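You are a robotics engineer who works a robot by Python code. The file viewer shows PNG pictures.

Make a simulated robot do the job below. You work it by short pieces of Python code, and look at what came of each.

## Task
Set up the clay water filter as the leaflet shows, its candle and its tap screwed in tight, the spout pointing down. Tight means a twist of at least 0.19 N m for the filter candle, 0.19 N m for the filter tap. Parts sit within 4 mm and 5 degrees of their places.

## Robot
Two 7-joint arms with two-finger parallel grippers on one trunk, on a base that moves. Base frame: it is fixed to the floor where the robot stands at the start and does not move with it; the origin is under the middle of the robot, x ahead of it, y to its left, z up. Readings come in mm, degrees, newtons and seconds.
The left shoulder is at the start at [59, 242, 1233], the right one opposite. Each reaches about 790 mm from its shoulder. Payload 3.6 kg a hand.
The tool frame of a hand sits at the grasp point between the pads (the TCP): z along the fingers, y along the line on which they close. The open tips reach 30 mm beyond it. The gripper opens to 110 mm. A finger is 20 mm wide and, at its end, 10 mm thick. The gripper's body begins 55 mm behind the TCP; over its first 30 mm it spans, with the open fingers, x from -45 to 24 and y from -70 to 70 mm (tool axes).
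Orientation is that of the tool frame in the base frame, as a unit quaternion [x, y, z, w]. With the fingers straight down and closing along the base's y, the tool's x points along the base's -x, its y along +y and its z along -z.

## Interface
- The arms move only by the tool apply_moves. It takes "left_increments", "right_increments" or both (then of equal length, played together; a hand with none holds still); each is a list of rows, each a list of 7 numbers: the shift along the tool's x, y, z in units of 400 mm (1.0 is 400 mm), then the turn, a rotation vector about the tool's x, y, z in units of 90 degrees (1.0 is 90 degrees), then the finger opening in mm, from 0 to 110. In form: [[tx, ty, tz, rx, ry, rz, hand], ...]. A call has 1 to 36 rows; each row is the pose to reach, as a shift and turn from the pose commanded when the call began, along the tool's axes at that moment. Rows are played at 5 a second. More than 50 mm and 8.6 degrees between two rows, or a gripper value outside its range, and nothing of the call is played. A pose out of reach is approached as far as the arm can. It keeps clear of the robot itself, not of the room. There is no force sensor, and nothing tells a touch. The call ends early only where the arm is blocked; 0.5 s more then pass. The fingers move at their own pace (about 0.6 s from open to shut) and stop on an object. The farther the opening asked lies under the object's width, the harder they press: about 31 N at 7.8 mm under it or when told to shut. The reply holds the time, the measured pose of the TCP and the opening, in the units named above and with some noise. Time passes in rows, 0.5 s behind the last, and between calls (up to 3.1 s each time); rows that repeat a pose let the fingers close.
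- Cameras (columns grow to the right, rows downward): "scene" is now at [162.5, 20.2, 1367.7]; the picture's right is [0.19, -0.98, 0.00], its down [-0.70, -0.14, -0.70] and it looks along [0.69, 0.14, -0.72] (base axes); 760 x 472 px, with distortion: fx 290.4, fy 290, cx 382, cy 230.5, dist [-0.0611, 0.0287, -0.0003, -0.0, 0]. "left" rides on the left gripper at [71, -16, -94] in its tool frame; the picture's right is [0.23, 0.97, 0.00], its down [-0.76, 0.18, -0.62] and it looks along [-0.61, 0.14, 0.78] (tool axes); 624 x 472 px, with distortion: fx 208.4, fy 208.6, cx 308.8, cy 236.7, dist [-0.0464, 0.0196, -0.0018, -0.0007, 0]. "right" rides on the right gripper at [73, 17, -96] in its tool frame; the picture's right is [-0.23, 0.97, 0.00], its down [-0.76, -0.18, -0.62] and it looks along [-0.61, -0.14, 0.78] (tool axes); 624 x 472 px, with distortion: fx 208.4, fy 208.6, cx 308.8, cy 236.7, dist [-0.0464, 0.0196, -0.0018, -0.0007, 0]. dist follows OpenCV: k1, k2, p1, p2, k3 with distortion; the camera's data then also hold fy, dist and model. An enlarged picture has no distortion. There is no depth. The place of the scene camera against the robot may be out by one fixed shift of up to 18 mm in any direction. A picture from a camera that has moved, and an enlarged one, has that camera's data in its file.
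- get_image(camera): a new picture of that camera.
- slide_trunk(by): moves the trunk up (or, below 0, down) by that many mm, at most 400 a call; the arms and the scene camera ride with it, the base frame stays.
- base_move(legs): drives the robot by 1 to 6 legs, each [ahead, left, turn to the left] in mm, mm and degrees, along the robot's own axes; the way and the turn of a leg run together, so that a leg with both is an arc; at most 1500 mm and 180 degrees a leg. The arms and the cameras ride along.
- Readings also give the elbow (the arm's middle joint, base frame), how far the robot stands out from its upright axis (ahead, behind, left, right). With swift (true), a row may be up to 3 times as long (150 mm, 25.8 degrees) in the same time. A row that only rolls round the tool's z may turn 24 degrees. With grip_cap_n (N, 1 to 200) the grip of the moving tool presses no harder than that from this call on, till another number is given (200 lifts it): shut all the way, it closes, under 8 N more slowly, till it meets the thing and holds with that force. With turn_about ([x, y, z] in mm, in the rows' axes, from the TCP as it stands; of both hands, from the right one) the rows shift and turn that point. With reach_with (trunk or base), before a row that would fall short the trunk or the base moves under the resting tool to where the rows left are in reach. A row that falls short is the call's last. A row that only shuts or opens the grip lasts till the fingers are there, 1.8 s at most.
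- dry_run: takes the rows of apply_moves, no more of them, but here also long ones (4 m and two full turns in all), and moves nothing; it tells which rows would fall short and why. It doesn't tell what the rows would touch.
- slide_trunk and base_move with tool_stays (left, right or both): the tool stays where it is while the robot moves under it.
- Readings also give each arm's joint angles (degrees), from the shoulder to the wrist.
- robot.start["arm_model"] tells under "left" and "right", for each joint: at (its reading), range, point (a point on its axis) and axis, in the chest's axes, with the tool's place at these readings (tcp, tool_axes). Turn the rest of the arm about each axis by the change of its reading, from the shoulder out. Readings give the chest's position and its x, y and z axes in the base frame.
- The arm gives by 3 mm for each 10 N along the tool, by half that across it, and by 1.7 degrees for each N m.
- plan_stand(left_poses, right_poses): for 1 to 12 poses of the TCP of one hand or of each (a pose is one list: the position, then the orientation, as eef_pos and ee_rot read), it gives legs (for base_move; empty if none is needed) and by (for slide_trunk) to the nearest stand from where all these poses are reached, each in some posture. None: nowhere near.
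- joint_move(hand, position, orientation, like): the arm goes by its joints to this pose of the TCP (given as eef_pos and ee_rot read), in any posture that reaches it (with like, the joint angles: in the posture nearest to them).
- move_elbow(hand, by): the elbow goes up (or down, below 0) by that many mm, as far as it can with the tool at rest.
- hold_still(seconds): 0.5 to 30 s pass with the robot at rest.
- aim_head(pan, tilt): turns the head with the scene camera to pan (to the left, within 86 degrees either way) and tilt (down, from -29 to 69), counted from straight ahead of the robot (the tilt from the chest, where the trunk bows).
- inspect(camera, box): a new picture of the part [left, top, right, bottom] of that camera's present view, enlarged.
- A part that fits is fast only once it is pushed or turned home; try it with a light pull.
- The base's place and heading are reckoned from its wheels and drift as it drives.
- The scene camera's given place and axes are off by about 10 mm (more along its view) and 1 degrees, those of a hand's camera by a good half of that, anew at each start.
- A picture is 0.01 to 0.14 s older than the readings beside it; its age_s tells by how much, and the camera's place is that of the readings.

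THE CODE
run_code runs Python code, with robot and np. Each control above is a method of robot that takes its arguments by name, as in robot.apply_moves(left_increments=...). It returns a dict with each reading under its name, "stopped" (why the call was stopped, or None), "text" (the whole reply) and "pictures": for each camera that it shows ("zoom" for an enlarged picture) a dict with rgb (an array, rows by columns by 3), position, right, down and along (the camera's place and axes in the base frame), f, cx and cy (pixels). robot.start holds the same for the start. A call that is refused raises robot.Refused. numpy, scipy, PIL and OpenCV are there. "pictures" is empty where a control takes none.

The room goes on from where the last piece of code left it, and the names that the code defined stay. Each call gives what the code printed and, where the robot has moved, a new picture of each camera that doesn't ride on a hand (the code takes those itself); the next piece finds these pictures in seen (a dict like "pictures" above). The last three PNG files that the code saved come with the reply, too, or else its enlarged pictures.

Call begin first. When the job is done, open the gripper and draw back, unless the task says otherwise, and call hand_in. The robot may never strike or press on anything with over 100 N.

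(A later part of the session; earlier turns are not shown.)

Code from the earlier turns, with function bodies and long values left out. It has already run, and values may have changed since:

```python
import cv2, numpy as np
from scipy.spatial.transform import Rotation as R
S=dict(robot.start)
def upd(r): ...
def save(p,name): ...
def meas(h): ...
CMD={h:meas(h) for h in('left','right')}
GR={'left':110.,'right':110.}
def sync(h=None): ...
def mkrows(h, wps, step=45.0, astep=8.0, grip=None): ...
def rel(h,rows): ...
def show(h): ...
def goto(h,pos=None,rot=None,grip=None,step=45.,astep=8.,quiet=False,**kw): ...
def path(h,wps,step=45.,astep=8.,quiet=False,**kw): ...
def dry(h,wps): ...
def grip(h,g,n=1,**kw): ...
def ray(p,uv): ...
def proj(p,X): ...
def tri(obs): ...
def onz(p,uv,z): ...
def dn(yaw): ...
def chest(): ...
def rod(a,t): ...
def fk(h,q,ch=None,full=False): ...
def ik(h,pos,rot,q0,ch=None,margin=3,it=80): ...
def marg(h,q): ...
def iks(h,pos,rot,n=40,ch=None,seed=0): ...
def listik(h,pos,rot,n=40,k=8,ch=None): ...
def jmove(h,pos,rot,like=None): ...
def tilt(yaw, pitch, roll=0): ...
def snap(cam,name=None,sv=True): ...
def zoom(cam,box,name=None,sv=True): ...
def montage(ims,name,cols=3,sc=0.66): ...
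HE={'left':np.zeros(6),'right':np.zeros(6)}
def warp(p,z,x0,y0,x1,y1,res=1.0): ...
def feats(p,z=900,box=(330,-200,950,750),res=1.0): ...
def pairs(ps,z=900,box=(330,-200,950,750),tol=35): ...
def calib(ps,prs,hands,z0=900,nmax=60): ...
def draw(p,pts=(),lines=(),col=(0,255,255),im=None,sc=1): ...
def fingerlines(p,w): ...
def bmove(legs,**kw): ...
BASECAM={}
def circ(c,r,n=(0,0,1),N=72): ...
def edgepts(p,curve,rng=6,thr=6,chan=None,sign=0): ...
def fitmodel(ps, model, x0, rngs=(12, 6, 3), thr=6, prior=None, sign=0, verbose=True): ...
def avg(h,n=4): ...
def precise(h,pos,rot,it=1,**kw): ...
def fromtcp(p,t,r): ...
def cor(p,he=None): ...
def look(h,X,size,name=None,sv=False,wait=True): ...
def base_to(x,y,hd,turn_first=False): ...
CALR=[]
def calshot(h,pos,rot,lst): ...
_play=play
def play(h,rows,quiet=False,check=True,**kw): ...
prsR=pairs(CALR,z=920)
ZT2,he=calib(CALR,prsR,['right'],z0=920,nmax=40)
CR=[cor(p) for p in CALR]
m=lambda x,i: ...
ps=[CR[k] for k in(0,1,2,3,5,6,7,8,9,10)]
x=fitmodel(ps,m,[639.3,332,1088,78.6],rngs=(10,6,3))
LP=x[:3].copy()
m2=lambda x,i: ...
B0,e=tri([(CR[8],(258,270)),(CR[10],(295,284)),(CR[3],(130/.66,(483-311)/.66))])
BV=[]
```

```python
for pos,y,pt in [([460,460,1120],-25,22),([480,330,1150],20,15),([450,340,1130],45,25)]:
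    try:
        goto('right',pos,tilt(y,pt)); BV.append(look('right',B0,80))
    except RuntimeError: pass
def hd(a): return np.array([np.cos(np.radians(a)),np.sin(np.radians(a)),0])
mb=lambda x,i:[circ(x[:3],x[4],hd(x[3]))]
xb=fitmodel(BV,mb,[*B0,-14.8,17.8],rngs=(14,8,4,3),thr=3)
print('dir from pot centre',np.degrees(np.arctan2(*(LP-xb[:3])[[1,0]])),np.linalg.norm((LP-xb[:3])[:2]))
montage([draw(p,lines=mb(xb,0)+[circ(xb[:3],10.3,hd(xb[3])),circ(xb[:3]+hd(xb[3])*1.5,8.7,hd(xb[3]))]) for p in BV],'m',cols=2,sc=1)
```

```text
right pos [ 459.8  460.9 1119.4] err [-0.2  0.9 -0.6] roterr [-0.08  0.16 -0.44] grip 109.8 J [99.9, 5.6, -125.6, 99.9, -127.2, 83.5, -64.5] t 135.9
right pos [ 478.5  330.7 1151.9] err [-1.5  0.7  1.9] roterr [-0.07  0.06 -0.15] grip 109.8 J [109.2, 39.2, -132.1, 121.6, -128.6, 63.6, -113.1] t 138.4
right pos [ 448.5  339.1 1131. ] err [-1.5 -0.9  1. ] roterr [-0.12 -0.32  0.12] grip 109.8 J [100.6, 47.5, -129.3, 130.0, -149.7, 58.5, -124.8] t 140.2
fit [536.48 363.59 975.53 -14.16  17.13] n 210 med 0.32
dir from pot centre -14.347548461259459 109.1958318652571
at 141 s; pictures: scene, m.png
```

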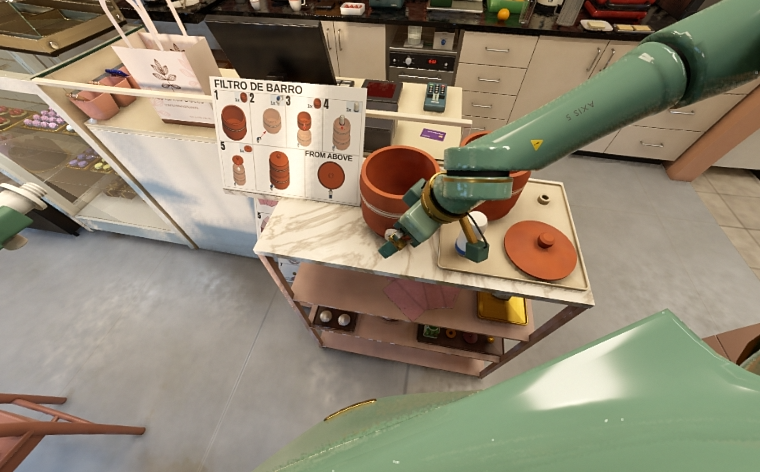

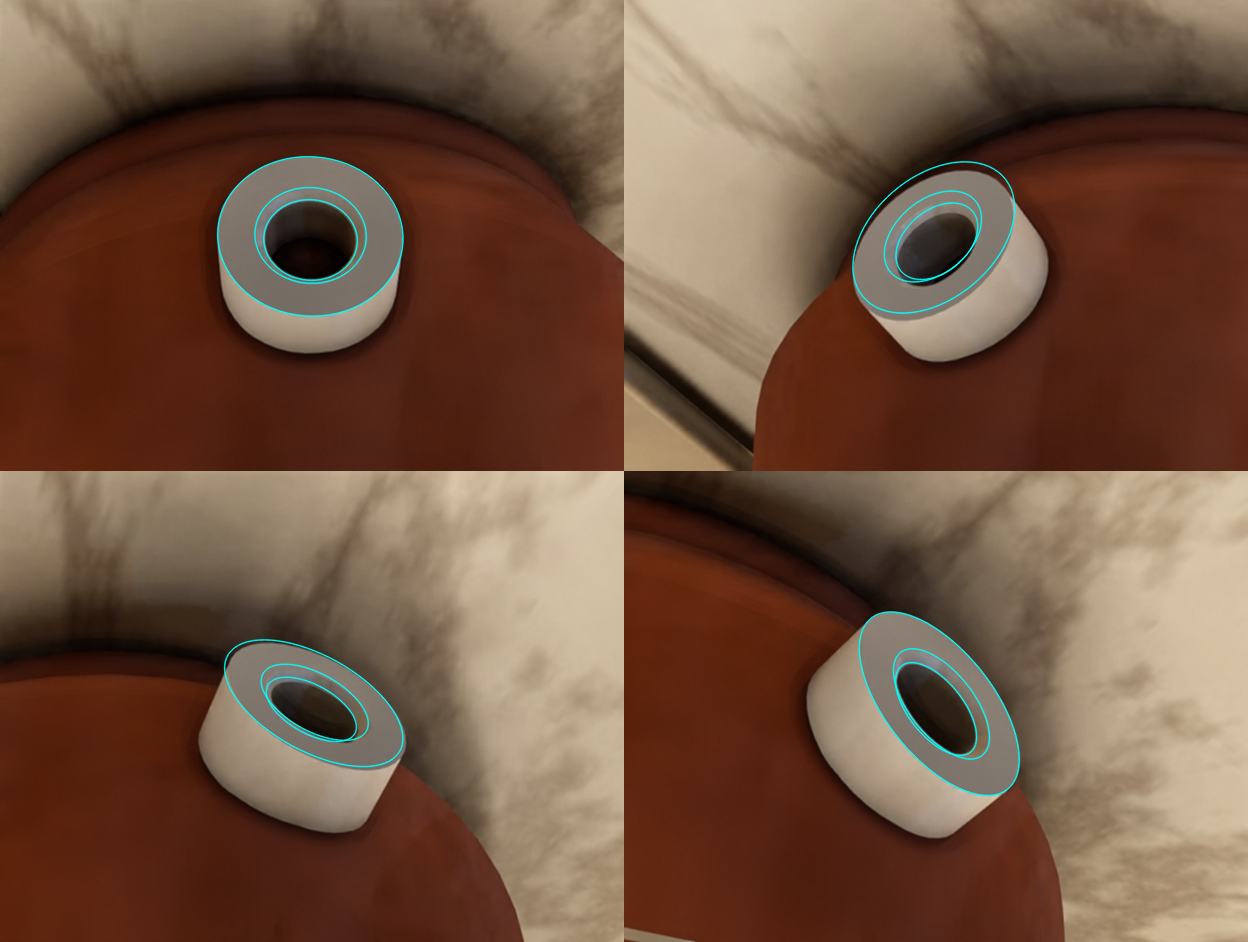

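```python
BF=np.array([537.0,363.7,975.7]); BH=-14.3; U=hd(BH); V=hd(BH+90); Z=np.array([0,0,1.])
goto('right',[500,250,1230],tilt(10,5))
r=upd(robot.slide_trunk(by=-150,tool_stays='right')); print(r['text']); sync()
def tappose(d,roll,off=np.zeros(3)):
    # d = depth of stem tip past the boss face
    return BF+U*(d-59.5)+off, tilt(BH,90,roll)
o=listik('left',*tappose(0,0),n=60,k=16)
```

```text
right pos [ 499.7  250.5 1230. ] err [-0.3  0.5  0. ] roterr [-0.11  0.16 -0.01] grip 109.8 J [119.8, 54.9, -127.5, 118.2, -109.5, 81.5, -139.2] t 142.5
time_s: 144.2
left_eef_pos: [314.4, 760.5, 1262.6]
left_ee_rot: [0.121, 0.696, -0.115, 0.698]
left_grip_width: 20.9
left_joint angles: [57.9, 100.7, -86.8, 143.8, 91.0, 29.8, -36.1]
left_elbow: [-103.3, 939.6, 1381.4]
left hand out of reach, approached as far as the arm can: row 1
right_eef_pos: [499.9, 249.4, 1229.9]
right_ee_rot: [-0.086, 0.995, 0.004, 0.045]
right_grip_width: 109.8
right_joint angles: [129.5, 56.2, -124.9, 118.9, -105.0, 90.6, -145.1]
right_elbow: [361.7, -8.2, 1470.5]
trunk travel left (down, up): [-478.0, 285.0]
robot x, y, heading: [40.3, 404.9, 15.8]
stands out: [441.0, 308.0, 620.0, 562.0]
chest position: [52.3, 405.9, 1365.6]
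chest axes: [[0.9613, 0.2732, -0.0352], [-0.2734, 0.9619, -0.0001], [0.0339, 0.0097, 0.9994]]
head pan, tilt: [-20.0, 51.9]
[ 33.  -1. -93.  67.  91.  62. -81.] m 22.0 elbow [ 168.  655. 1097.]
[  42.   -2. -107.   67.  -41.  -73.  140.] m 21.0 elbow [ 202.  657. 1122.]
[ 20.  -3. -72.  67.  77.  45. -79.] m 20.0 elbow [ 116.  631. 1072.]
[  48.   -5. -117.   67.  104.   80.  -79.] m 18.0 elbow [ 225.  652. 1142.]
[ 12.  -7. -57.  67.  63.  34. -73.] m 16.0 elbow [  85.  603. 1065.]
[ 10.  -7. -56.  67.  61.  32. -71.] m 16.0 elbow [  82.  599. 1064.]
[  10.   -7.  -55.   67. -104.  -32.  125.] m 16.0 elbow [  81.  598. 1064.]
[  10.   -8.  -55.   67. -105.  -31.  125.] m 15.0 elbow [  79.  596. 1064.]
[  9.  -8. -53.  67.  57.  30. -69.] m 15.0 elbow [  76.  592. 1064.]
[  57.  -11. -133.   67.  -12.  -91.  160.] m 12.0 elbow [ 254.  631. 1175.]
[   5.  -12.  -45.   67. -125.  -24.  132.] m 11.0 elbow [  62.  572. 1065.]
[  58.  -12. -135.   67.  -10.  -92.  161.] m 11.0 elbow [ 256.  628. 1179.]
[   3.  -14.  -41.   67. -135.  -22.  138.] m 9.0 elbow [  56.  561. 1067.]
[   0.  -17.  -35.   67. -156.  -19.  151.] m 6.0 elbow [  49.  543. 1072.]
[   0.  -17.  -35.   67. -156.  -19.  151.] m 6.0 elbow [  48.  542. 1072.]
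[  -0.  -18.  -34.   67. -159.  -19.  154.] m 5.0 elbow [  48.  540. 1073.]
at 144 s; pictures: scene
```

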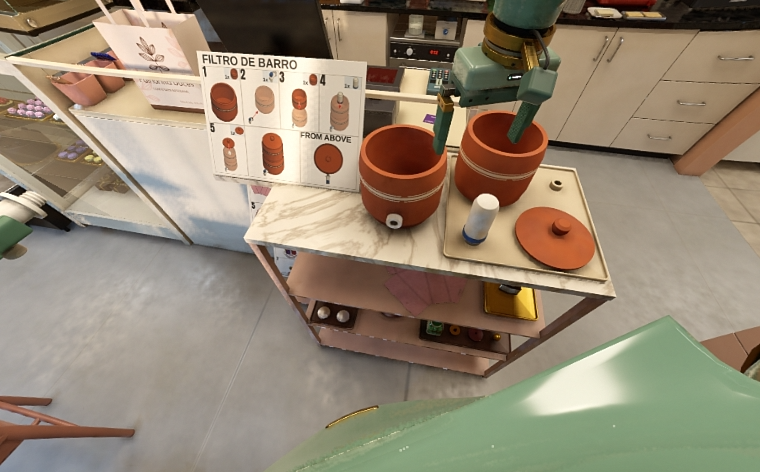

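```python
def chest_at(x,y,h,z):
    dx=np.interp(z,[1235,1365,1435,1650],[40,12.5,6,5]); pt=np.interp(z,[1235,1365,1435,1650],[6.2,2.0,0.9,0.5])
    Rz=R.from_euler('z',h,degrees=True)
    return np.array([x,y,z])+Rz.apply([dx,0,0]),(Rz*R.from_euler('y',pt,degrees=True)).as_matrix()
for st in [(40,405,15.8,1235),(40,405,15.8,1290),(20,330,15.8,1235),(20,330,0,1235)]:
    print(st); o=listik('left',*tappose(0,0),n=40,k=6,ch=chest_at(*st))
```

```text
(40, 405, 15.8, 1235)
[  45.    5.  -92.   99.  108.   76. -114.] m 28.0 elbow [221. 705. 989.]
[  60.    2. -108.   99.  -15.  -91.  127.] m 25.0 elbow [ 274.  706. 1042.]
[  72.   -3. -120.   99.  116.  102. -100.] m 20.0 elbow [ 310.  689. 1093.]
[ 11.  -4. -58.  99. -52. -37.  69.] m 19.0 elbow [ 85. 619. 926.]
[ 10.  -5. -56.  99. -53. -35.  67.] m 18.0 elbow [ 79. 612. 926.]
[   3.  -11.  -49.   99.  114.   26. -139.] m 12.0 elbow [ 53. 578. 930.]
(40, 405, 15.8, 1290)
[  40.    4.  -93.   88.  102.   69. -101.] m 27.0 elbow [ 196.  691. 1032.]
[  52.    2. -108.   88.  -25.  -83.  130.] m 25.0 elbow [ 243.  693. 1072.]
[  62.   -3. -119.   88.  112.   93.  -93.] m 20.0 elbow [ 275.  682. 1109.]
[  6.  -7. -52.  88. -76. -26.  85.] m 16.0 elbow [ 62. 597. 983.]
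[  1. -12. -45.  88. -83. -17.  81.] m 11.0 elbow [ 45. 570. 987.]
[  -4.  -17.  -39.   88.   82.    9. -105.] m 6.0 elbow [ 31. 541. 995.]
(20, 330, 15.8, 1235)
[  54.   16.  -97.  105.  112.   75. -104.] m 39.0 elbow [ 213.  698. 1025.]
[  59.   16. -101.  105.  -23.  -79.  122.] m 39.0 elbow [ 227.  699. 1041.]
[  68.   13. -112.  105.  114.   87.  -98.] m 35.0 elbow [ 257.  694. 1076.]
[ 19.   9. -58. 105. -42. -39.  74.] m 32.0 elbow [ 89. 624. 933.]
[ 15.   6. -53. 105. -41. -34.  66.] m 29.0 elbow [ 73. 604. 927.]
[  12.    3.  -50.  105.  124.   31. -136.] m 26.0 elbow [ 63. 590. 924.]
(20, 330, 0, 1235)
[ 20.  25. -61. 116. -41. -61.  94.] m 28.0 elbow [164. 682. 953.]
[  59.   30. -105.  116.  -16.  -98.  133.] m 28.0 elbow [ 303.  703. 1057.]
[  1.  10. -38. 116. -46. -35.  65.] m 28.0 elbow [ 77. 607. 922.]
[  42.   31.  -85.  116.  104.   82. -112.] m 28.0 elbow [ 245.  709. 1005.]
[  -1.    7.  -35.  116.  119.   32. -137.] m 28.0 elbow [ 66. 593. 921.]
[  47.   31.  -91.  116.  104.   87. -111.] m 28.0 elbow [ 263.  710. 1020.]
at 144 s; pictures: none, as the robot has not moved
```

```python
goto('left',[380,560,1130],tilt(BH,90,0))
r=upd(robot.slide_trunk(by=-75,tool_stays='right')); print(r['stopped'],S['chest position']); sync()
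goto('left',*tappose(-70,0,Z*40))
goto('left',*tappose(-45,0))
upd(robot.aim_head(pan=-20,tilt=50))
```

```text
DRY: left hand would fall short: row 1, 2, 3, 4 (row 1: joint 4 at its end (1 is at the shoulder); short by 32.0 mm and 1.0 degrees; another posture of the arm reaches the last pose; with reach_with the robot looks for a place from which the rows are in reach)
Traceback (most recent call last):
  File "code37", line 2, in <module>
    goto('left',[380,560,1130],tilt(BH,90,0))
    ~~~~^^^^^^^^^^^^^^^^^^^^^^^^^^^^^^^^^^^^^
  File "code3", line 44, in goto
    return play(h,mkrows(h,[(pos,rot)],step,astep,grip),quiet,**kw)
  File "code32", line 10, in play
    if 'fall short' in t: print('DRY:',t); raise RuntimeError('dry')
                                           ^^^^^^^^^^^^^^^^^^^^^^^^^
RuntimeError: dry
at 144 s; pictures: scene
```

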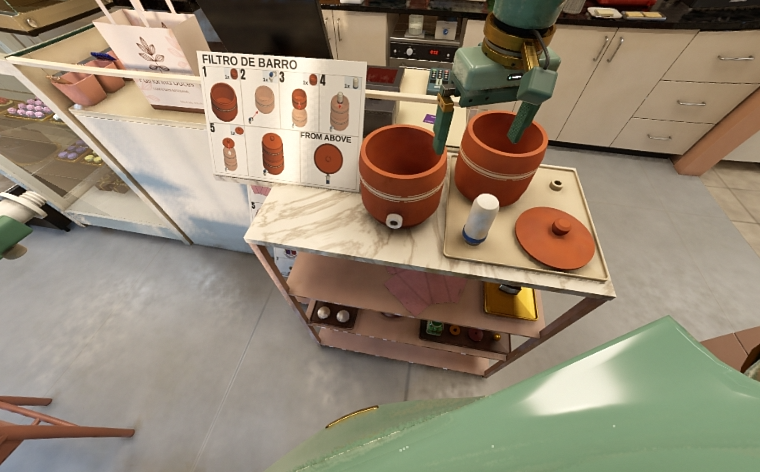

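```python
goto('left',[400,760,1170],tilt(BH,90,0))
goto('left',[430,560,1120],tilt(BH,90,0))
r=upd(robot.slide_trunk(by=-70,tool_stays='right')); print(r['stopped'],S['chest position']); sync()
goto('left',*tappose(-70,0,Z*40))
goto('left',*tappose(-45,0))
upd(robot.aim_head(pan=-20,tilt=50))
```

```text
left pos [ 398.3  760.9 1169.2] err [-1.7  0.9 -0.8] roterr [-0.09 -0.07 -0.24] grip 20.9 J [52.7, 76.4, -88.9, 125.0, 97.7, 39.5, -53.3] t 145.8
left pos [ 430.4  559.2 1117.7] err [ 0.4 -0.8 -2.3] roterr [-0.09 -0.07 -0.08] grip 20.9 J [46.6, 40.0, -92.9, 121.5, 109.9, 65.6, -98.3] t 147.3
None [64.5, 410.1, 1294.7]
left pos [ 413.1  393.2 1013.7] err [ 1.588 -2.486 -2.   ] roterr [0.19 0.22 0.32] grip 20.9 J [27.6, 11.0, -85.9, 106.3, 99.7, 69.2, -116.9] t 150.3
left pos [436.1 389.  974.6] err [ 0.362 -0.511 -1.1  ] roterr [0.19 0.22 0.32] grip 20.9 J [28.9, 8.5, -86.7, 95.0, 96.8, 65.0, -105.7] t 151.1
at 152 s; pictures: scene
```

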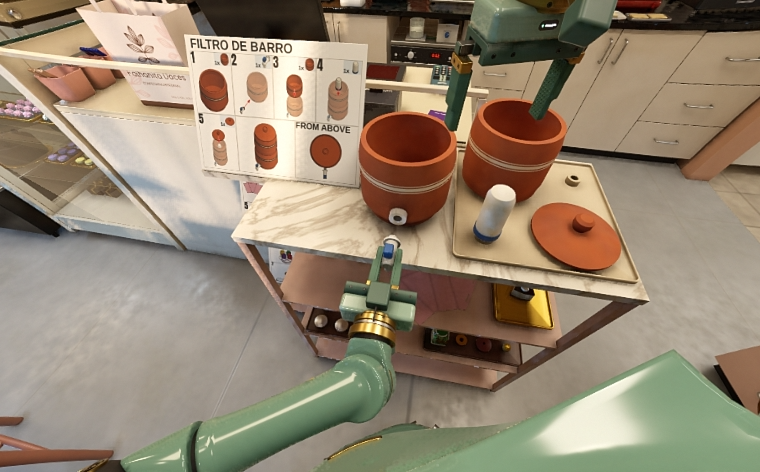

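```python
LV=[]
for rl in (0,-90,-180,-255):
    goto('left',*tappose(-45,rl),astep=12 if False else 8)
    LV.append(look('left',BF-U*15,110))
montage([draw(p,lines=[circ(BF,17.1,U),circ(BF,10.3,U)]) for p in LV],'m',cols=2,sc=1)
```

```text
left pos [436.1 389.4 974.5] err [ 0.362 -0.111 -1.2  ] roterr [0.18 0.14 0.17] grip 20.9 J [28.9, 8.6, -86.6, 95.0, 96.8, 65.0, -105.8] t 152.3
left pos [436.1 388.5 974.3] err [ 0.362 -1.011 -1.4  ] roterr [ 0.15 -0.19  0.11] grip 20.9 J [25.3, 8.1, -82.6, 94.9, 95.6, 60.7, -16.2] t 155.7
left pos [436.8 389.1 973.8] err [ 1.062 -0.411 -1.9  ] roterr [0.19 0.22 0.16] grip 20.9 J [22.0, 7.6, -79.0, 95.0, 95.2, 57.0, 73.1] t 159.0
left pos [436.1 388.8 974.6] err [ 0.362 -0.711 -1.1  ] roterr [ 0.16 -0.03  0.28] grip 20.9 J [19.8, 7.0, -76.6, 94.6, 94.1, 54.4, 148.4] t 161.8
at 162 s; pictures: scene, m.png
```

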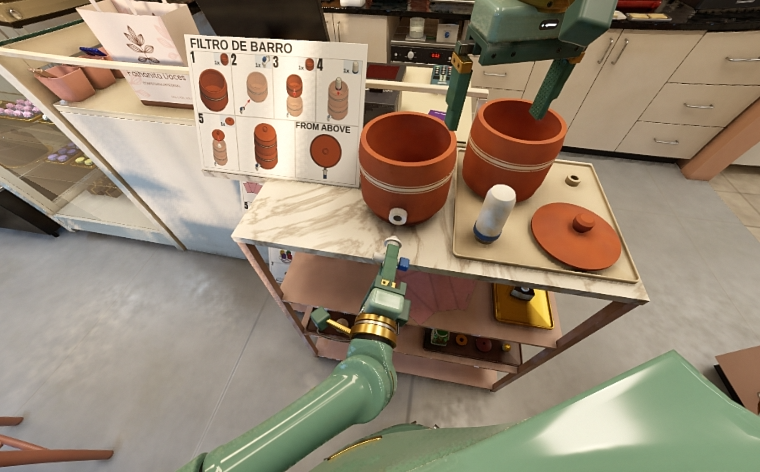

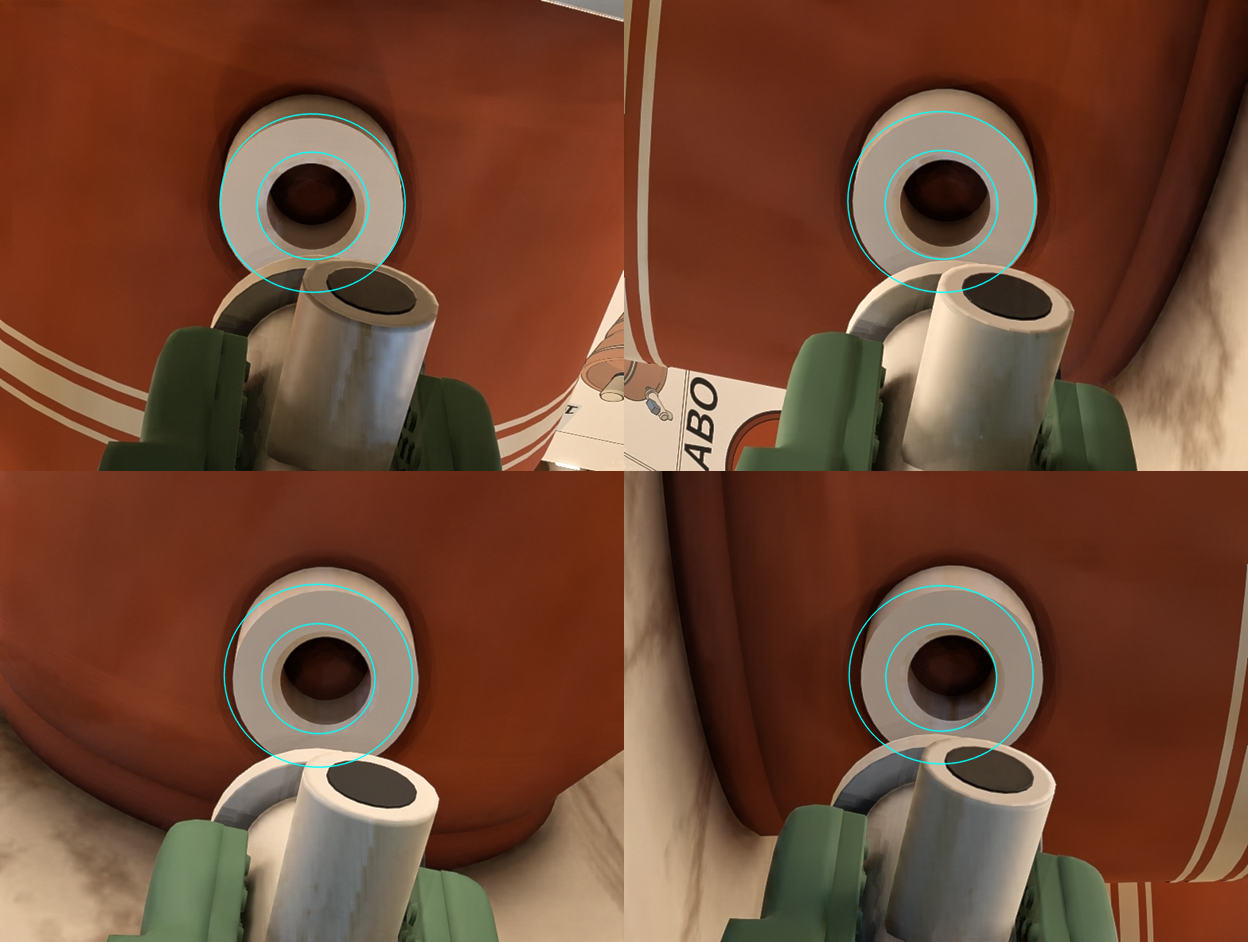

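```python
def arc(c,r,n,a0,a1,ref,N=40):
    n=np.array(n,float); a=np.array(ref,float); a=a-n*(a@n); a/=np.linalg.norm(a); b=np.cross(n,a)
    t=np.radians(np.linspace(a0,a1,N))[:,None]; return np.array(c)+r*(np.cos(t)*a+np.sin(t)*b)
offs=[]
for p in LV:
    xr=p['tcp'][1].apply([1,0,0])
    mm=lambda x,i:[arc(BF+V*x[0]+Z*x[1],17.0,U,-125,125,xr)]
    x=fitmodel([p],mm,[0,0],rngs=(11,6,3),thr=2)
    offs.append(x)
offs=np.array(offs)
A=[];b=[]
for p,o in zip(LV,offs):
    r=p['tcp'][1]; X=r.apply([1,0,0]);Y=r.apply([0,1,0])
    A+=[[1,0,X@V,Y@V],[0,1,X@Z,Y@Z]]; b+=list(o)
sol=np.linalg.lstsq(np.array(A),np.array(b),rcond=None)[0]; print(sol,np.array(A)@sol-b)
montage([draw(p,lines=[circ(BF+V*o[0]+Z*o[1],17.0,U),circ(BF+V*o[0]+Z*o[1],10.3,U)]) for p,o in zip(LV,offs)],'m',cols=2,sc=1)
o=listik('right',BF+V*-40+U*-30+Z*170,tilt(BH+90,10),k=4);print()
o=listik('right',BF+V*-40+U*-30+Z*170,tilt(BH+60,10),k=4); print(S['right_joint angles'])
```

```text
fit [-0.1   0.67] n 38 med 0.17
fit [ 0.16 -0.69] n 38 med 0.48
fit [-1.52 -0.65] n 38 med 0.29
fit [-0.71  1.99] n 39 med 0.26
[-0.48   0.364 -0.437  1.027] [ 0.648  0.139 -0.201  0.032  0.012  0.577 -0.459 -0.748]
[  72.   46.  -55.  117.  130. -129.   52.] m 27.0 elbow [ 420.   42. 1223.]
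[  63.   41.  -43.  117.  138. -147.   63.] m 17.0 elbow [ 417.   63. 1184.]
[-56. 132.  61. 117. 127. -78.  24.] m 10.0 elbow [ 403.   31. 1394.]
[  61.   38.  -40.  117.  142. -155.   68.] m 9.0 elbow [ 415.   72. 1172.]

[  65.   41.  -46.  120.  135. -148.   95.] m 16.0 elbow [ 419.   64. 1189.]
[  64.   40.  -45.  120.  136. -150.   97.] m 14.0 elbow [ 419.   66. 1186.]
[  63.   39.  -43.  120.  138. -154.   99.] m 10.0 elbow [ 418.   70. 1180.]
[ 139.   38. -138.  120.  125.  -62.   50.] m 9.0 elbow [ 386.   64. 1460.]
[140.4, 56.2, -122.0, 117.4, -100.6, 101.2, -151.7]
at 162 s; pictures: m.png
```

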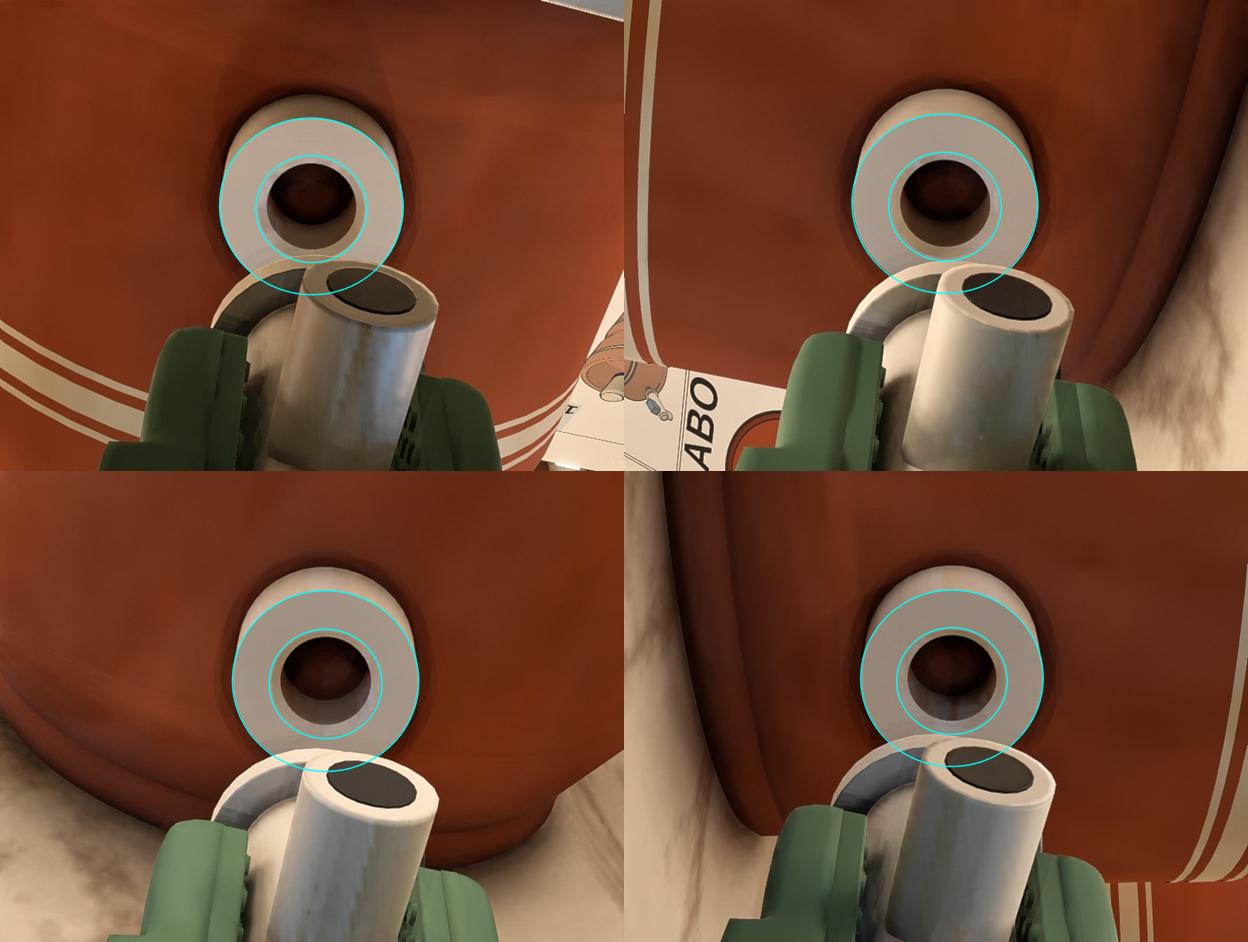

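```python
BF=BF+V*-0.5+Z*0.4
goto('right',BF+U*62+V*-17+Z*165,tilt(BH,0))
def resync(h,n=2): CMD[h]=avg(h,n)
# mean tracking offset of the last four poses
CMD['left']=(CMD['left'][0]+np.array([0.55,-0.55,-1.4]),R.from_rotvec(np.radians([.17,.05,.18]))*CMD['left'][1])
goto('left',*tappose(-15,-262),step=10)
goto('left',*tappose(-4,-262),step=5)
a=look('right',BF-U*10,90,'g0'); b=look('left',BF-U*15,110,wait=False); show('left')
t,r=meas('left')
def taplines(t,r): return [circ(t+r.apply([0,0,z]),rad,r.apply([0,0,1])) for z,rad in((43.6,16),(47.6,16),(59.5,6.5))]
montage([draw(a,lines=[circ(BF,17,U)]+taplines(t,r)),a['rgb'],draw(b,lines=[circ(BF,17,U)]+taplines(t,r))],'m',cols=2,sc=1)
```

```text
right pos [ 593.4  330.7 1140.2] err [ 0.644 -0.728 -0.9  ] roterr [ 0.11 -0.01 -0.18] grip 109.8 J [117.4, 36.0, -118.8, 89.1, -97.5, 91.4, -130.9] t 164.2
left pos [464.4 380.5 975.6] err [-0.285 -1.117 -0.5  ] roterr [-0.03 -0.03  0.02] grip 20.9 J [22.7, 3.7, -75.3, 89.4, 96.0, 51.9, 157.4] t 165.3
left pos [475.3 379.4 976.2] err [-0.044  0.5    0.1  ] roterr [ 0.08 -0.06  0.13] grip 20.9 J [23.9, 2.5, -74.8, 87.2, 96.5, 51.1, 158.3] t 166.3
left pos [475.  379.4 976.3] err [-0.344  0.5    0.2  ] roterr [ 0.08 -0.06  0.13] grip 20.9 J [23.8, 2.5, -74.8, 87.3, 96.5, 51.1, 158.3] t 166.8
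at 167 s; pictures: scene, m.png
```

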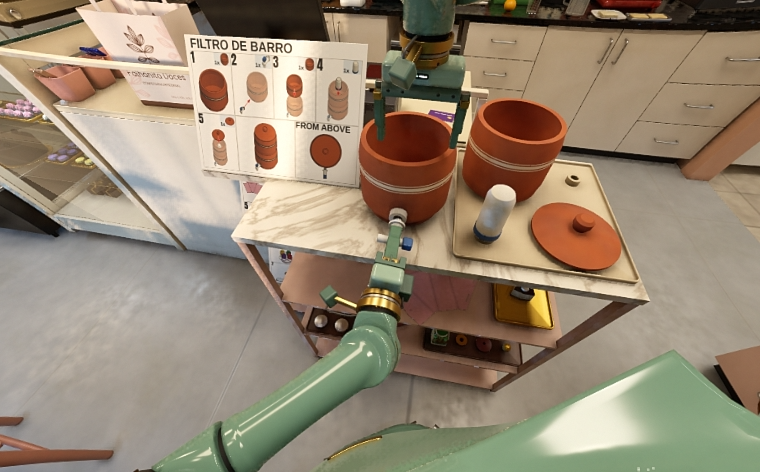

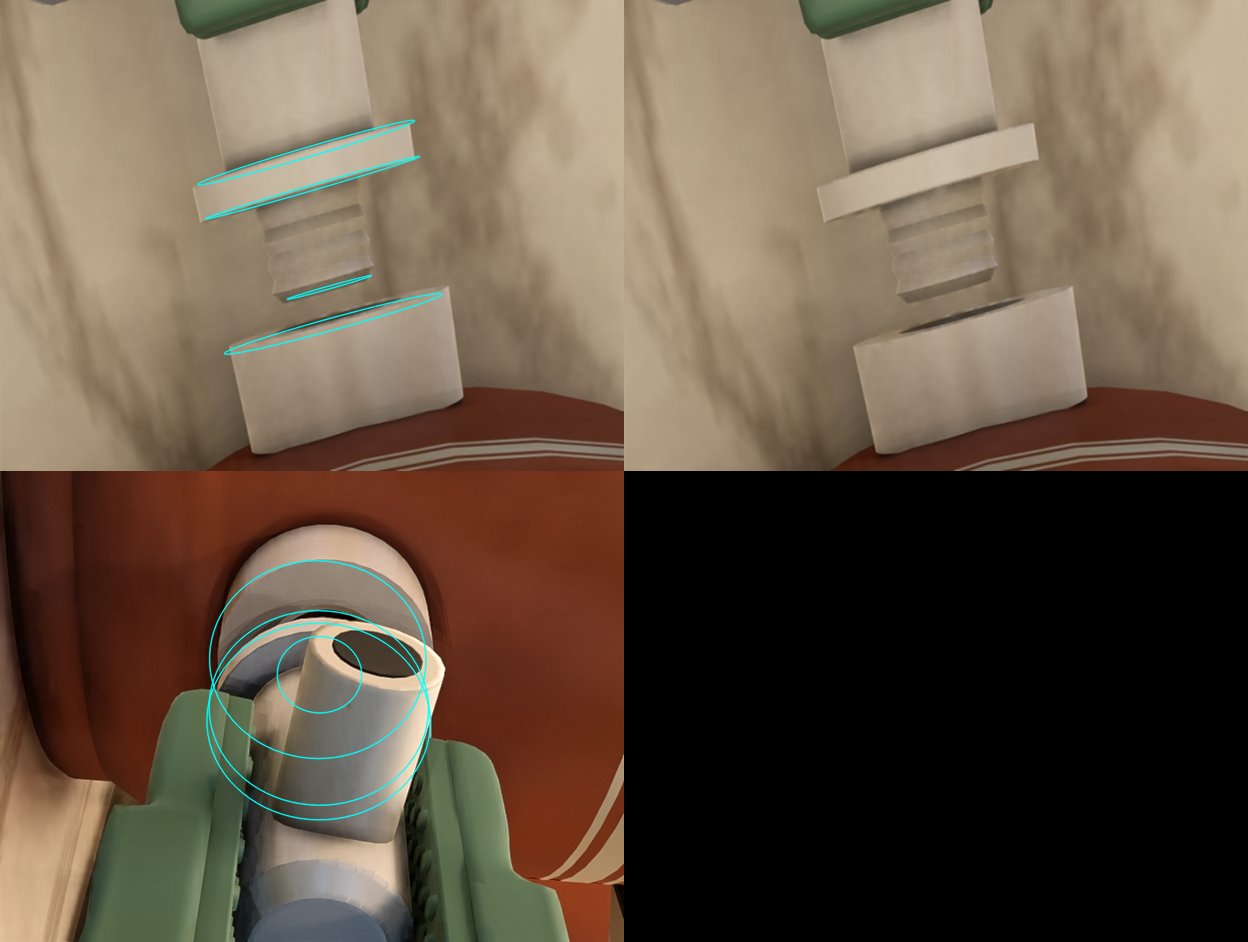

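```python
OFF=V*1.1
def topshot():
    return zoom('right',TOPBOX,sv=False)
pp=dict(BASECAM['right']['p']); pp['tcp']=meas('right'); u=proj(cor(pp),BF-U*12); TOPBOX=[u[0]-52,u[1]-39,u[0]+52,u[1]+39]
def track(a,b,box,s=50):
    x0,y0,x1,y1=box; g=lambda p:cv2.GaussianBlur(cv2.cvtColor(p['rgb'],cv2.COLOR_RGB2GRAY),(0,0),1).astype(np.float32)
    A=g(a)[y0:y1,x0:x1]; B=g(b); X0=max(0,x0-s);Y0=max(0,y0-s)
    m=cv2.matchTemplate(B[Y0:y1+s,X0:x1+s],A,cv2.TM_CCOEFF_NORMED); _,mx,_,(i,j)=cv2.minMaxLoc(m)
    di=dj=0
    if 0<i<m.shape[1]-1: di=.5*(m[j,i-1]-m[j,i+1])/(m[j,i-1]-2*m[j,i]+m[j,i+1])
    if 0<j<m.shape[0]-1: dj=.5*(m[j-1,i]-m[j+1,i])/(m[j-1,i]-2*m[j,i]+m[j+1,i])
    return np.array([X0+i+di-x0,Y0+j+dj-y0]),mx
def tst():
    t,r=meas('left'); e=t+r.apply([0,0,59.5])-BF
    rv=np.degrees((r*CMD['left'][1].inv()).as_rotvec())
    return f"d {e@U:.1f} v {e@V:.1f} z {e[2]:.1f} | rot err U {rv@U:.2f} V {rv@V:.2f} Z {rv[2]:.2f} | w {S['left_grip_width']} j7 {S['left_joint angles'][6]}"
TS=[]
for d in(-3,0,2,3.5):
    goto('left',*tappose(d,-262,OFF),step=1.5,quiet=True); upd(robot.hold_still(seconds=0.5)); TS.append(topshot()); print(d,tst())
montage([p['rgb'] for p in TS],'m',cols=2,sc=1)
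```

```text
-3 d -2.0 v 1.0 z -0.2 | rot err U 0.09 V -0.03 Z 0.13 | w 20.9 j7 158.3
0 d 1.1 v 1.5 z 0.1 | rot err U 0.12 V -0.26 Z 0.12 | w 20.9 j7 158.9
2 d 2.0 v 1.1 z 0.3 | rot err U 0.12 V -0.26 Z 0.12 | w 21.0 j7 158.9
3.5 d 2.0 v 0.9 z 0.3 | rot err U 0.07 V -0.31 Z -0.06 | w 21.0 j7 158.9
at 171 s; pictures: scene, m.png
```

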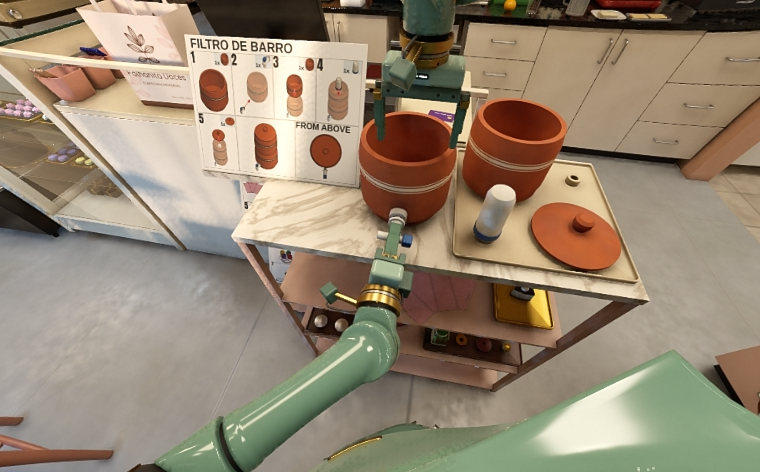

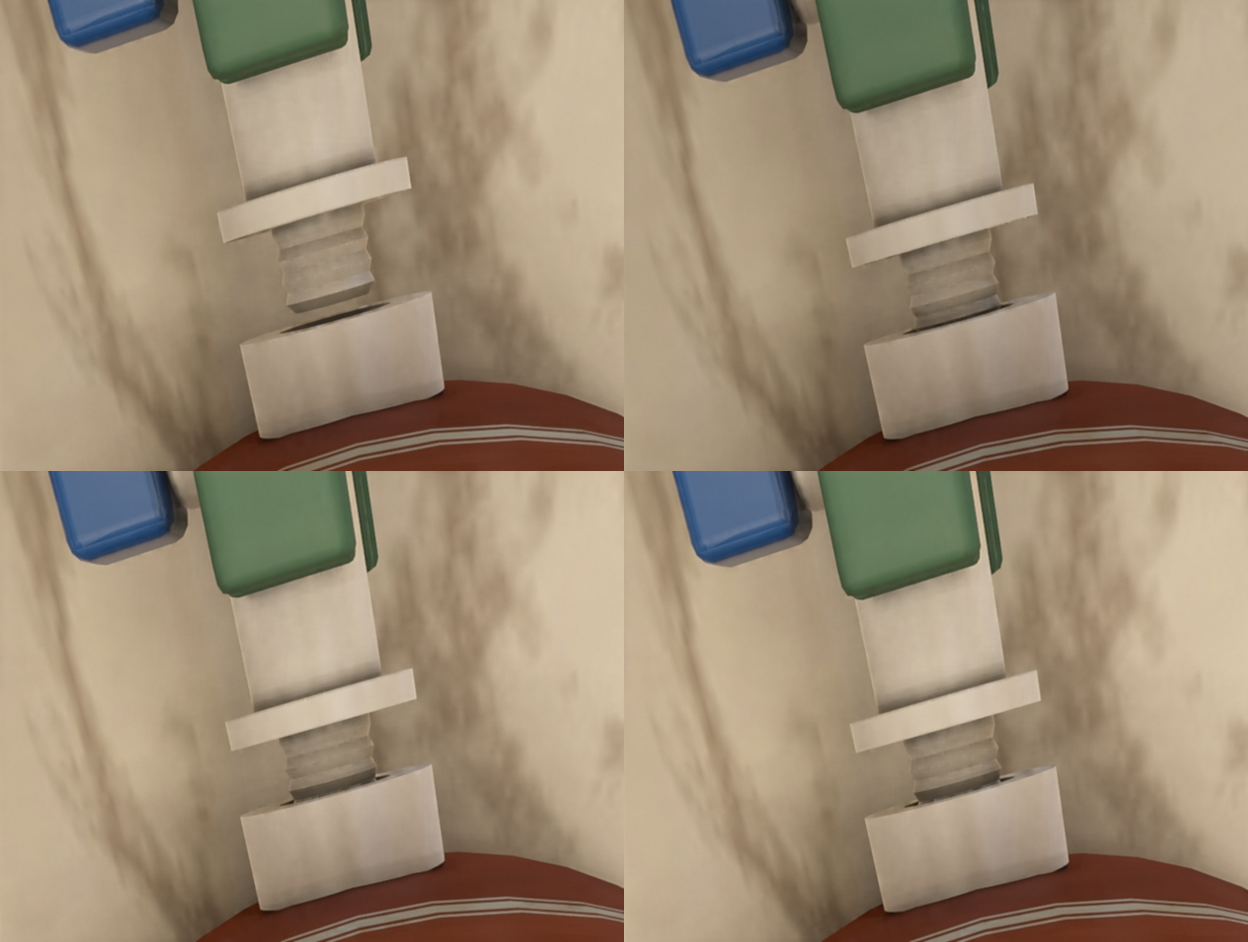

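```python
REF=TS[-1]
def trk(p):
    f,c1=track(REF,p,(222,222,262,285),s=75); b,c2=track(REF,p,(235,375,455,450),s=30); g,c3=track(REF,p,(440,120,600,330),s=30)
    ax_=np.array([.17,.985]); la=np.array([.985,-.17])
    return f"flange adv {(f-b)@ax_/5.75:.2f} lat {(f-b)@la/5.75:.2f} ({c1:.2f}) pot {(b-g)@ax_/5.75:.2f},{(b-g)@la/5.75:.2f} ({c2:.2f})"
print(trk(TS[1]),'\n',trk(TS[2]))
TS2=[]
for rl in(-220,-175,-130,-85):
    d=3.0+3*(rl+262)/360
    goto('left',*tappose(d,rl,OFF),astep=8,quiet=True); upd(robot.hold_still(seconds=0.5)); TS2.append(topshot()); print(rl,round(d,2),tst(),trk(TS2[-1]))
montage([p['rgb'] for p in TS2],'m',cols=2,sc=1)
```

```text
flange adv -2.33 lat -0.16 (0.99) pot -0.00,-0.06 (1.00) 
 flange adv -0.02 lat -0.02 (1.00) pot -0.08,0.01 (1.00)
-220 3.35 d 2.4 v 0.5 z 0.0 | rot err U 0.10 V -0.12 Z -0.09 | w 21.0 j7 117.4 flange adv 0.48 lat 0.03 (0.99) pot 0.05,0.04 (1.00)
-175 3.73 d 3.1 v 1.7 z 0.4 | rot err U -0.09 V -0.04 Z -0.01 | w 21.0 j7 72.5 flange adv 0.96 lat 0.15 (0.99) pot -0.02,0.02 (1.00)
-130 4.1 d 3.1 v 0.1 z 0.7 | rot err U 0.09 V 0.06 Z 0.16 | w 20.9 j7 28.0 flange adv 1.46 lat 0.15 (0.99) pot -0.13,0.02 (1.00)
-85 4.47 d 1.9 v -0.1 z -1.2 | rot err U 0.09 V -0.05 Z -0.08 | w 20.9 j7 -15.7 flange adv 1.92 lat 0.15 (0.99) pot -0.04,0.29 (1.00)
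at 180 s; pictures: scene, m.png
```

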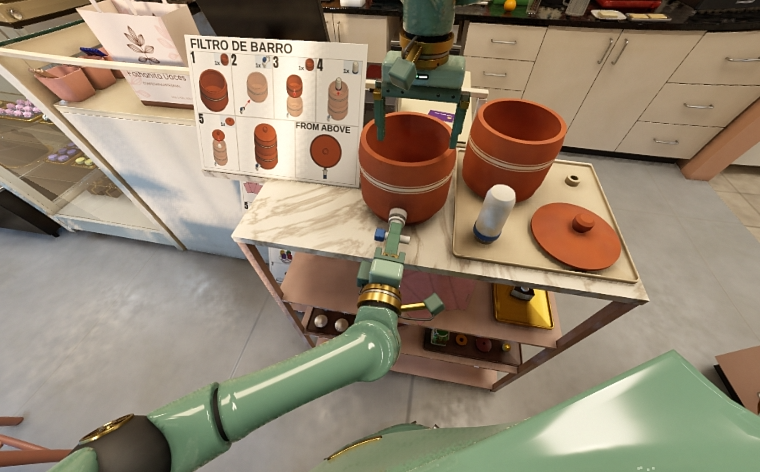

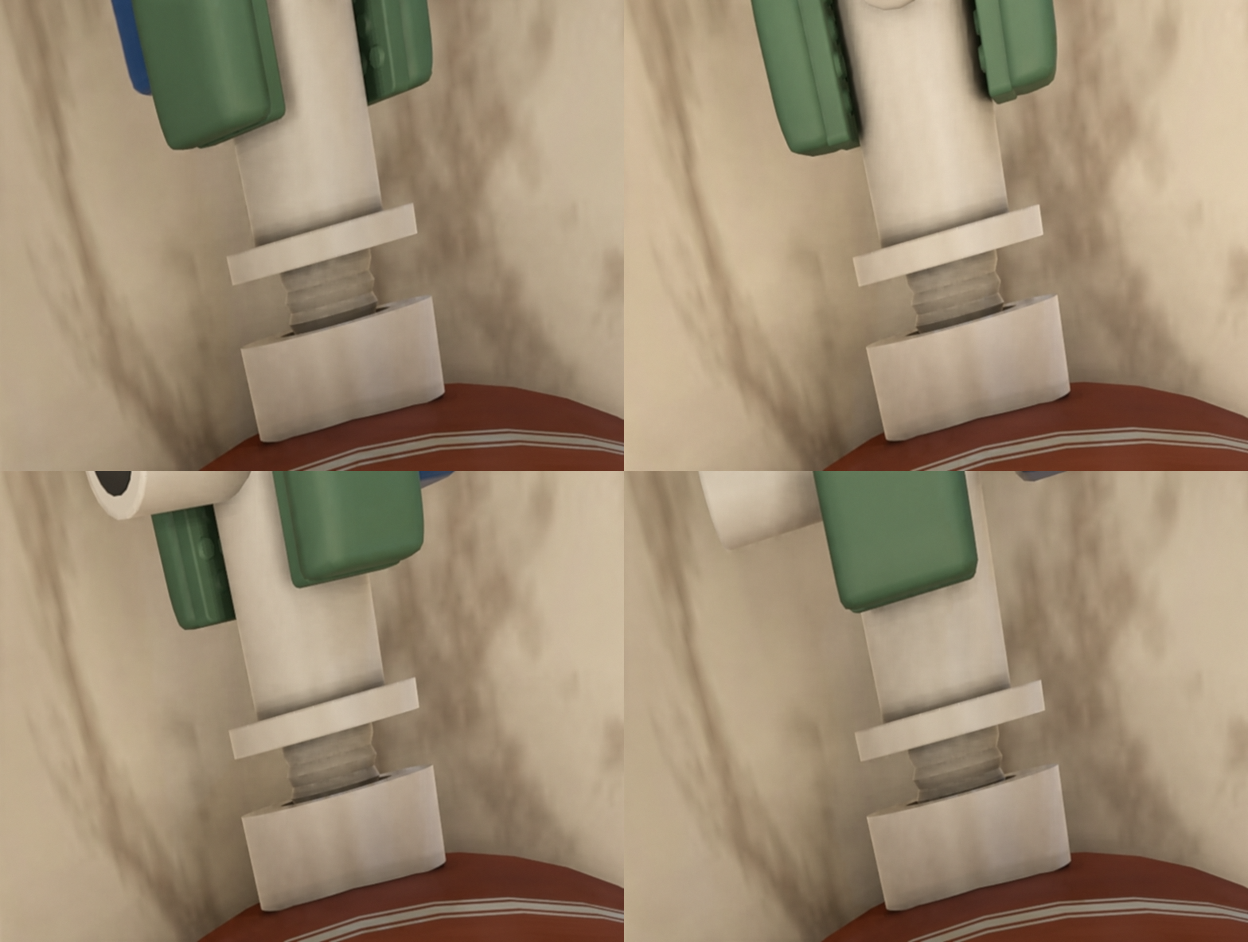

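```python
PITCH=3.9
dth=lambda th:2.3+PITCH*(th+262)/360
TH=-85; KK=0   # tap angle, number of half-turn regrips
def screw_to(th,astep=8):
    global TH
    n=max(1,int(np.ceil(abs(th-TH)/astep)))
    rows=[(*tappose(dth(t),t-180*KK,OFF),GR['left']) for t in np.linspace(TH,th,n+1)[1:]]
    play('left',rows,quiet=True); TH=th
    upd(robot.hold_still(seconds=0.5)); p=topshot(); print(th,round(dth(th),2),tst(),trk(p)); return p
def rewind():
    global KK
    grip('left',36,n=3,quiet=True)
    goto('left',*tappose(dth(TH)-48,TH-180*KK,OFF),step=20,quiet=True)
    KK+=1
    p,r=CMD['left']
    rows=[(p,r*R.from_euler('z',-a,degrees=True),36.) for a in np.linspace(0,180,13)[1:]]
    play('left',rows[:6],quiet=True); play('left',rows[6:],quiet=True)
    goto('left',*tappose(dth(TH),TH-180*KK,OFF),step=15,quiet=True)
def inhand():
    t,r=meas('left'); return zoom('left',[225,150,395,278],sv=False)
OFF=V*0.9
a=screw_to(-20); b=screw_to(45); h0=inhand()
rewind(); upd(robot.hold_still(seconds=0.5)); c=topshot(); print(tst(),trk(c)); h1=inhand()
montage([p['rgb'] for p in(b,h0,c,h1)],'m',cols=2,sc=1)
```

```text
-20 4.92 d 3.1 v 1.1 z -0.5 | rot err U -0.10 V -0.05 Z 0.04 | w 20.9 j7 -79.0 flange adv 2.65 lat 0.24 (0.99) pot -0.06,0.21 (1.00)
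45 5.63 d 5.6 v -0.8 z -1.3 | rot err U 0.09 V 0.01 Z -0.12 | w 20.9 j7 -142.5 flange adv 3.38 lat 0.25 (0.99) pot -0.05,0.25 (1.00)
d 7.7 v 1.3 z 0.7 | rot err U 0.33 V 0.14 Z -0.16 | w 36.2 j7 34.5 flange adv 3.36 lat 0.29 (0.99) pot -0.18,0.25 (1.00)
at 192 s; pictures: scene, m.png
```

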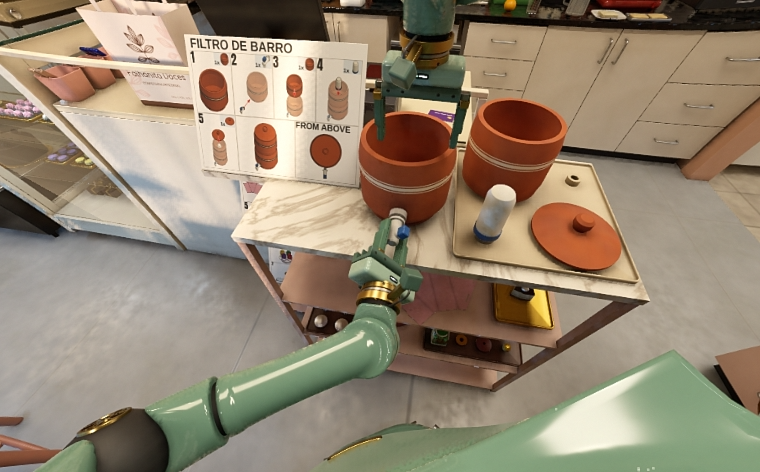

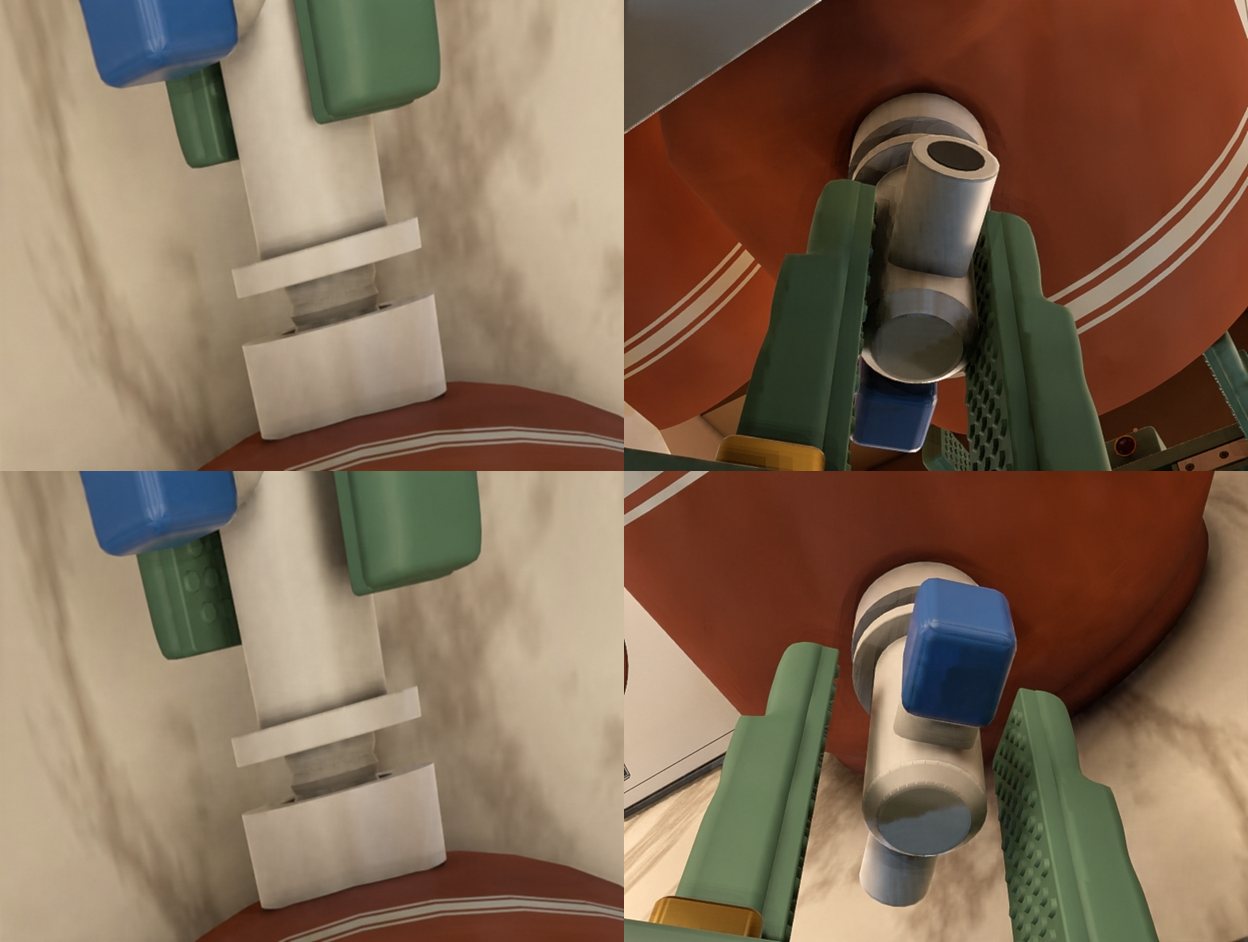

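```python
PITCH=4.0
OFF=V*0.6-Z*0.4
dth=lambda th:1.9+PITCH*(th+262)/360
def regrip():
    goto('left',*tappose(dth(TH),TH-180*KK,OFF),quiet=True)
    grip('left',26,n=2,quiet=True); grip('left',0,n=2,quiet=True)
ims=[]
regrip(); print(tst(),trk(topshot()))
screw_to(135); ims+= [screw_to(225),inhand()]
rewind(); regrip(); print(tst(),trk(topshot()))
screw_to(315); ims+= [screw_to(405),inhand()]
montage([p['rgb'] for p in ims],'m',cols=2,sc=1)
```

```text
d 6.2 v 0.3 z -1.0 | rot err U 0.33 V 0.14 Z -0.16 | w 21.1 j7 34.6 flange adv 3.36 lat 0.16 (0.99) pot -0.18,0.19 (1.00)
135 6.31 d 7.0 v 1.2 z 0.0 | rot err U 0.34 V 0.05 Z 0.31 | w 21.1 j7 -53.6 flange adv 4.36 lat 0.27 (0.99) pot -0.07,0.10 (1.00)
225 7.31 d 8.0 v 0.6 z 0.6 | rot err U 0.07 V -0.13 Z 0.01 | w 21.0 j7 -140.3 flange adv 5.35 lat 0.31 (0.98) pot -0.20,0.20 (1.00)
d 8.8 v 1.8 z -0.6 | rot err U 0.17 V -0.02 Z -0.04 | w 20.8 j7 36.1 flange adv 5.34 lat 0.23 (0.98) pot -0.38,0.18 (0.99)
315 8.31 d 9.6 v 1.8 z -0.7 | rot err U 0.34 V 0.08 Z -0.05 | w 20.7 j7 -51.6 flange adv 6.31 lat 0.29 (0.98) pot -0.12,0.16 (1.00)
405 9.31 d 8.8 v 1.3 z -0.3 | rot err U 0.16 V 0.07 Z 0.17 | w 20.7 j7 -137.7 flange adv 7.25 lat 0.35 (0.97) pot -0.23,0.22 (1.00)
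at 216 s; pictures: scene, m.png
```

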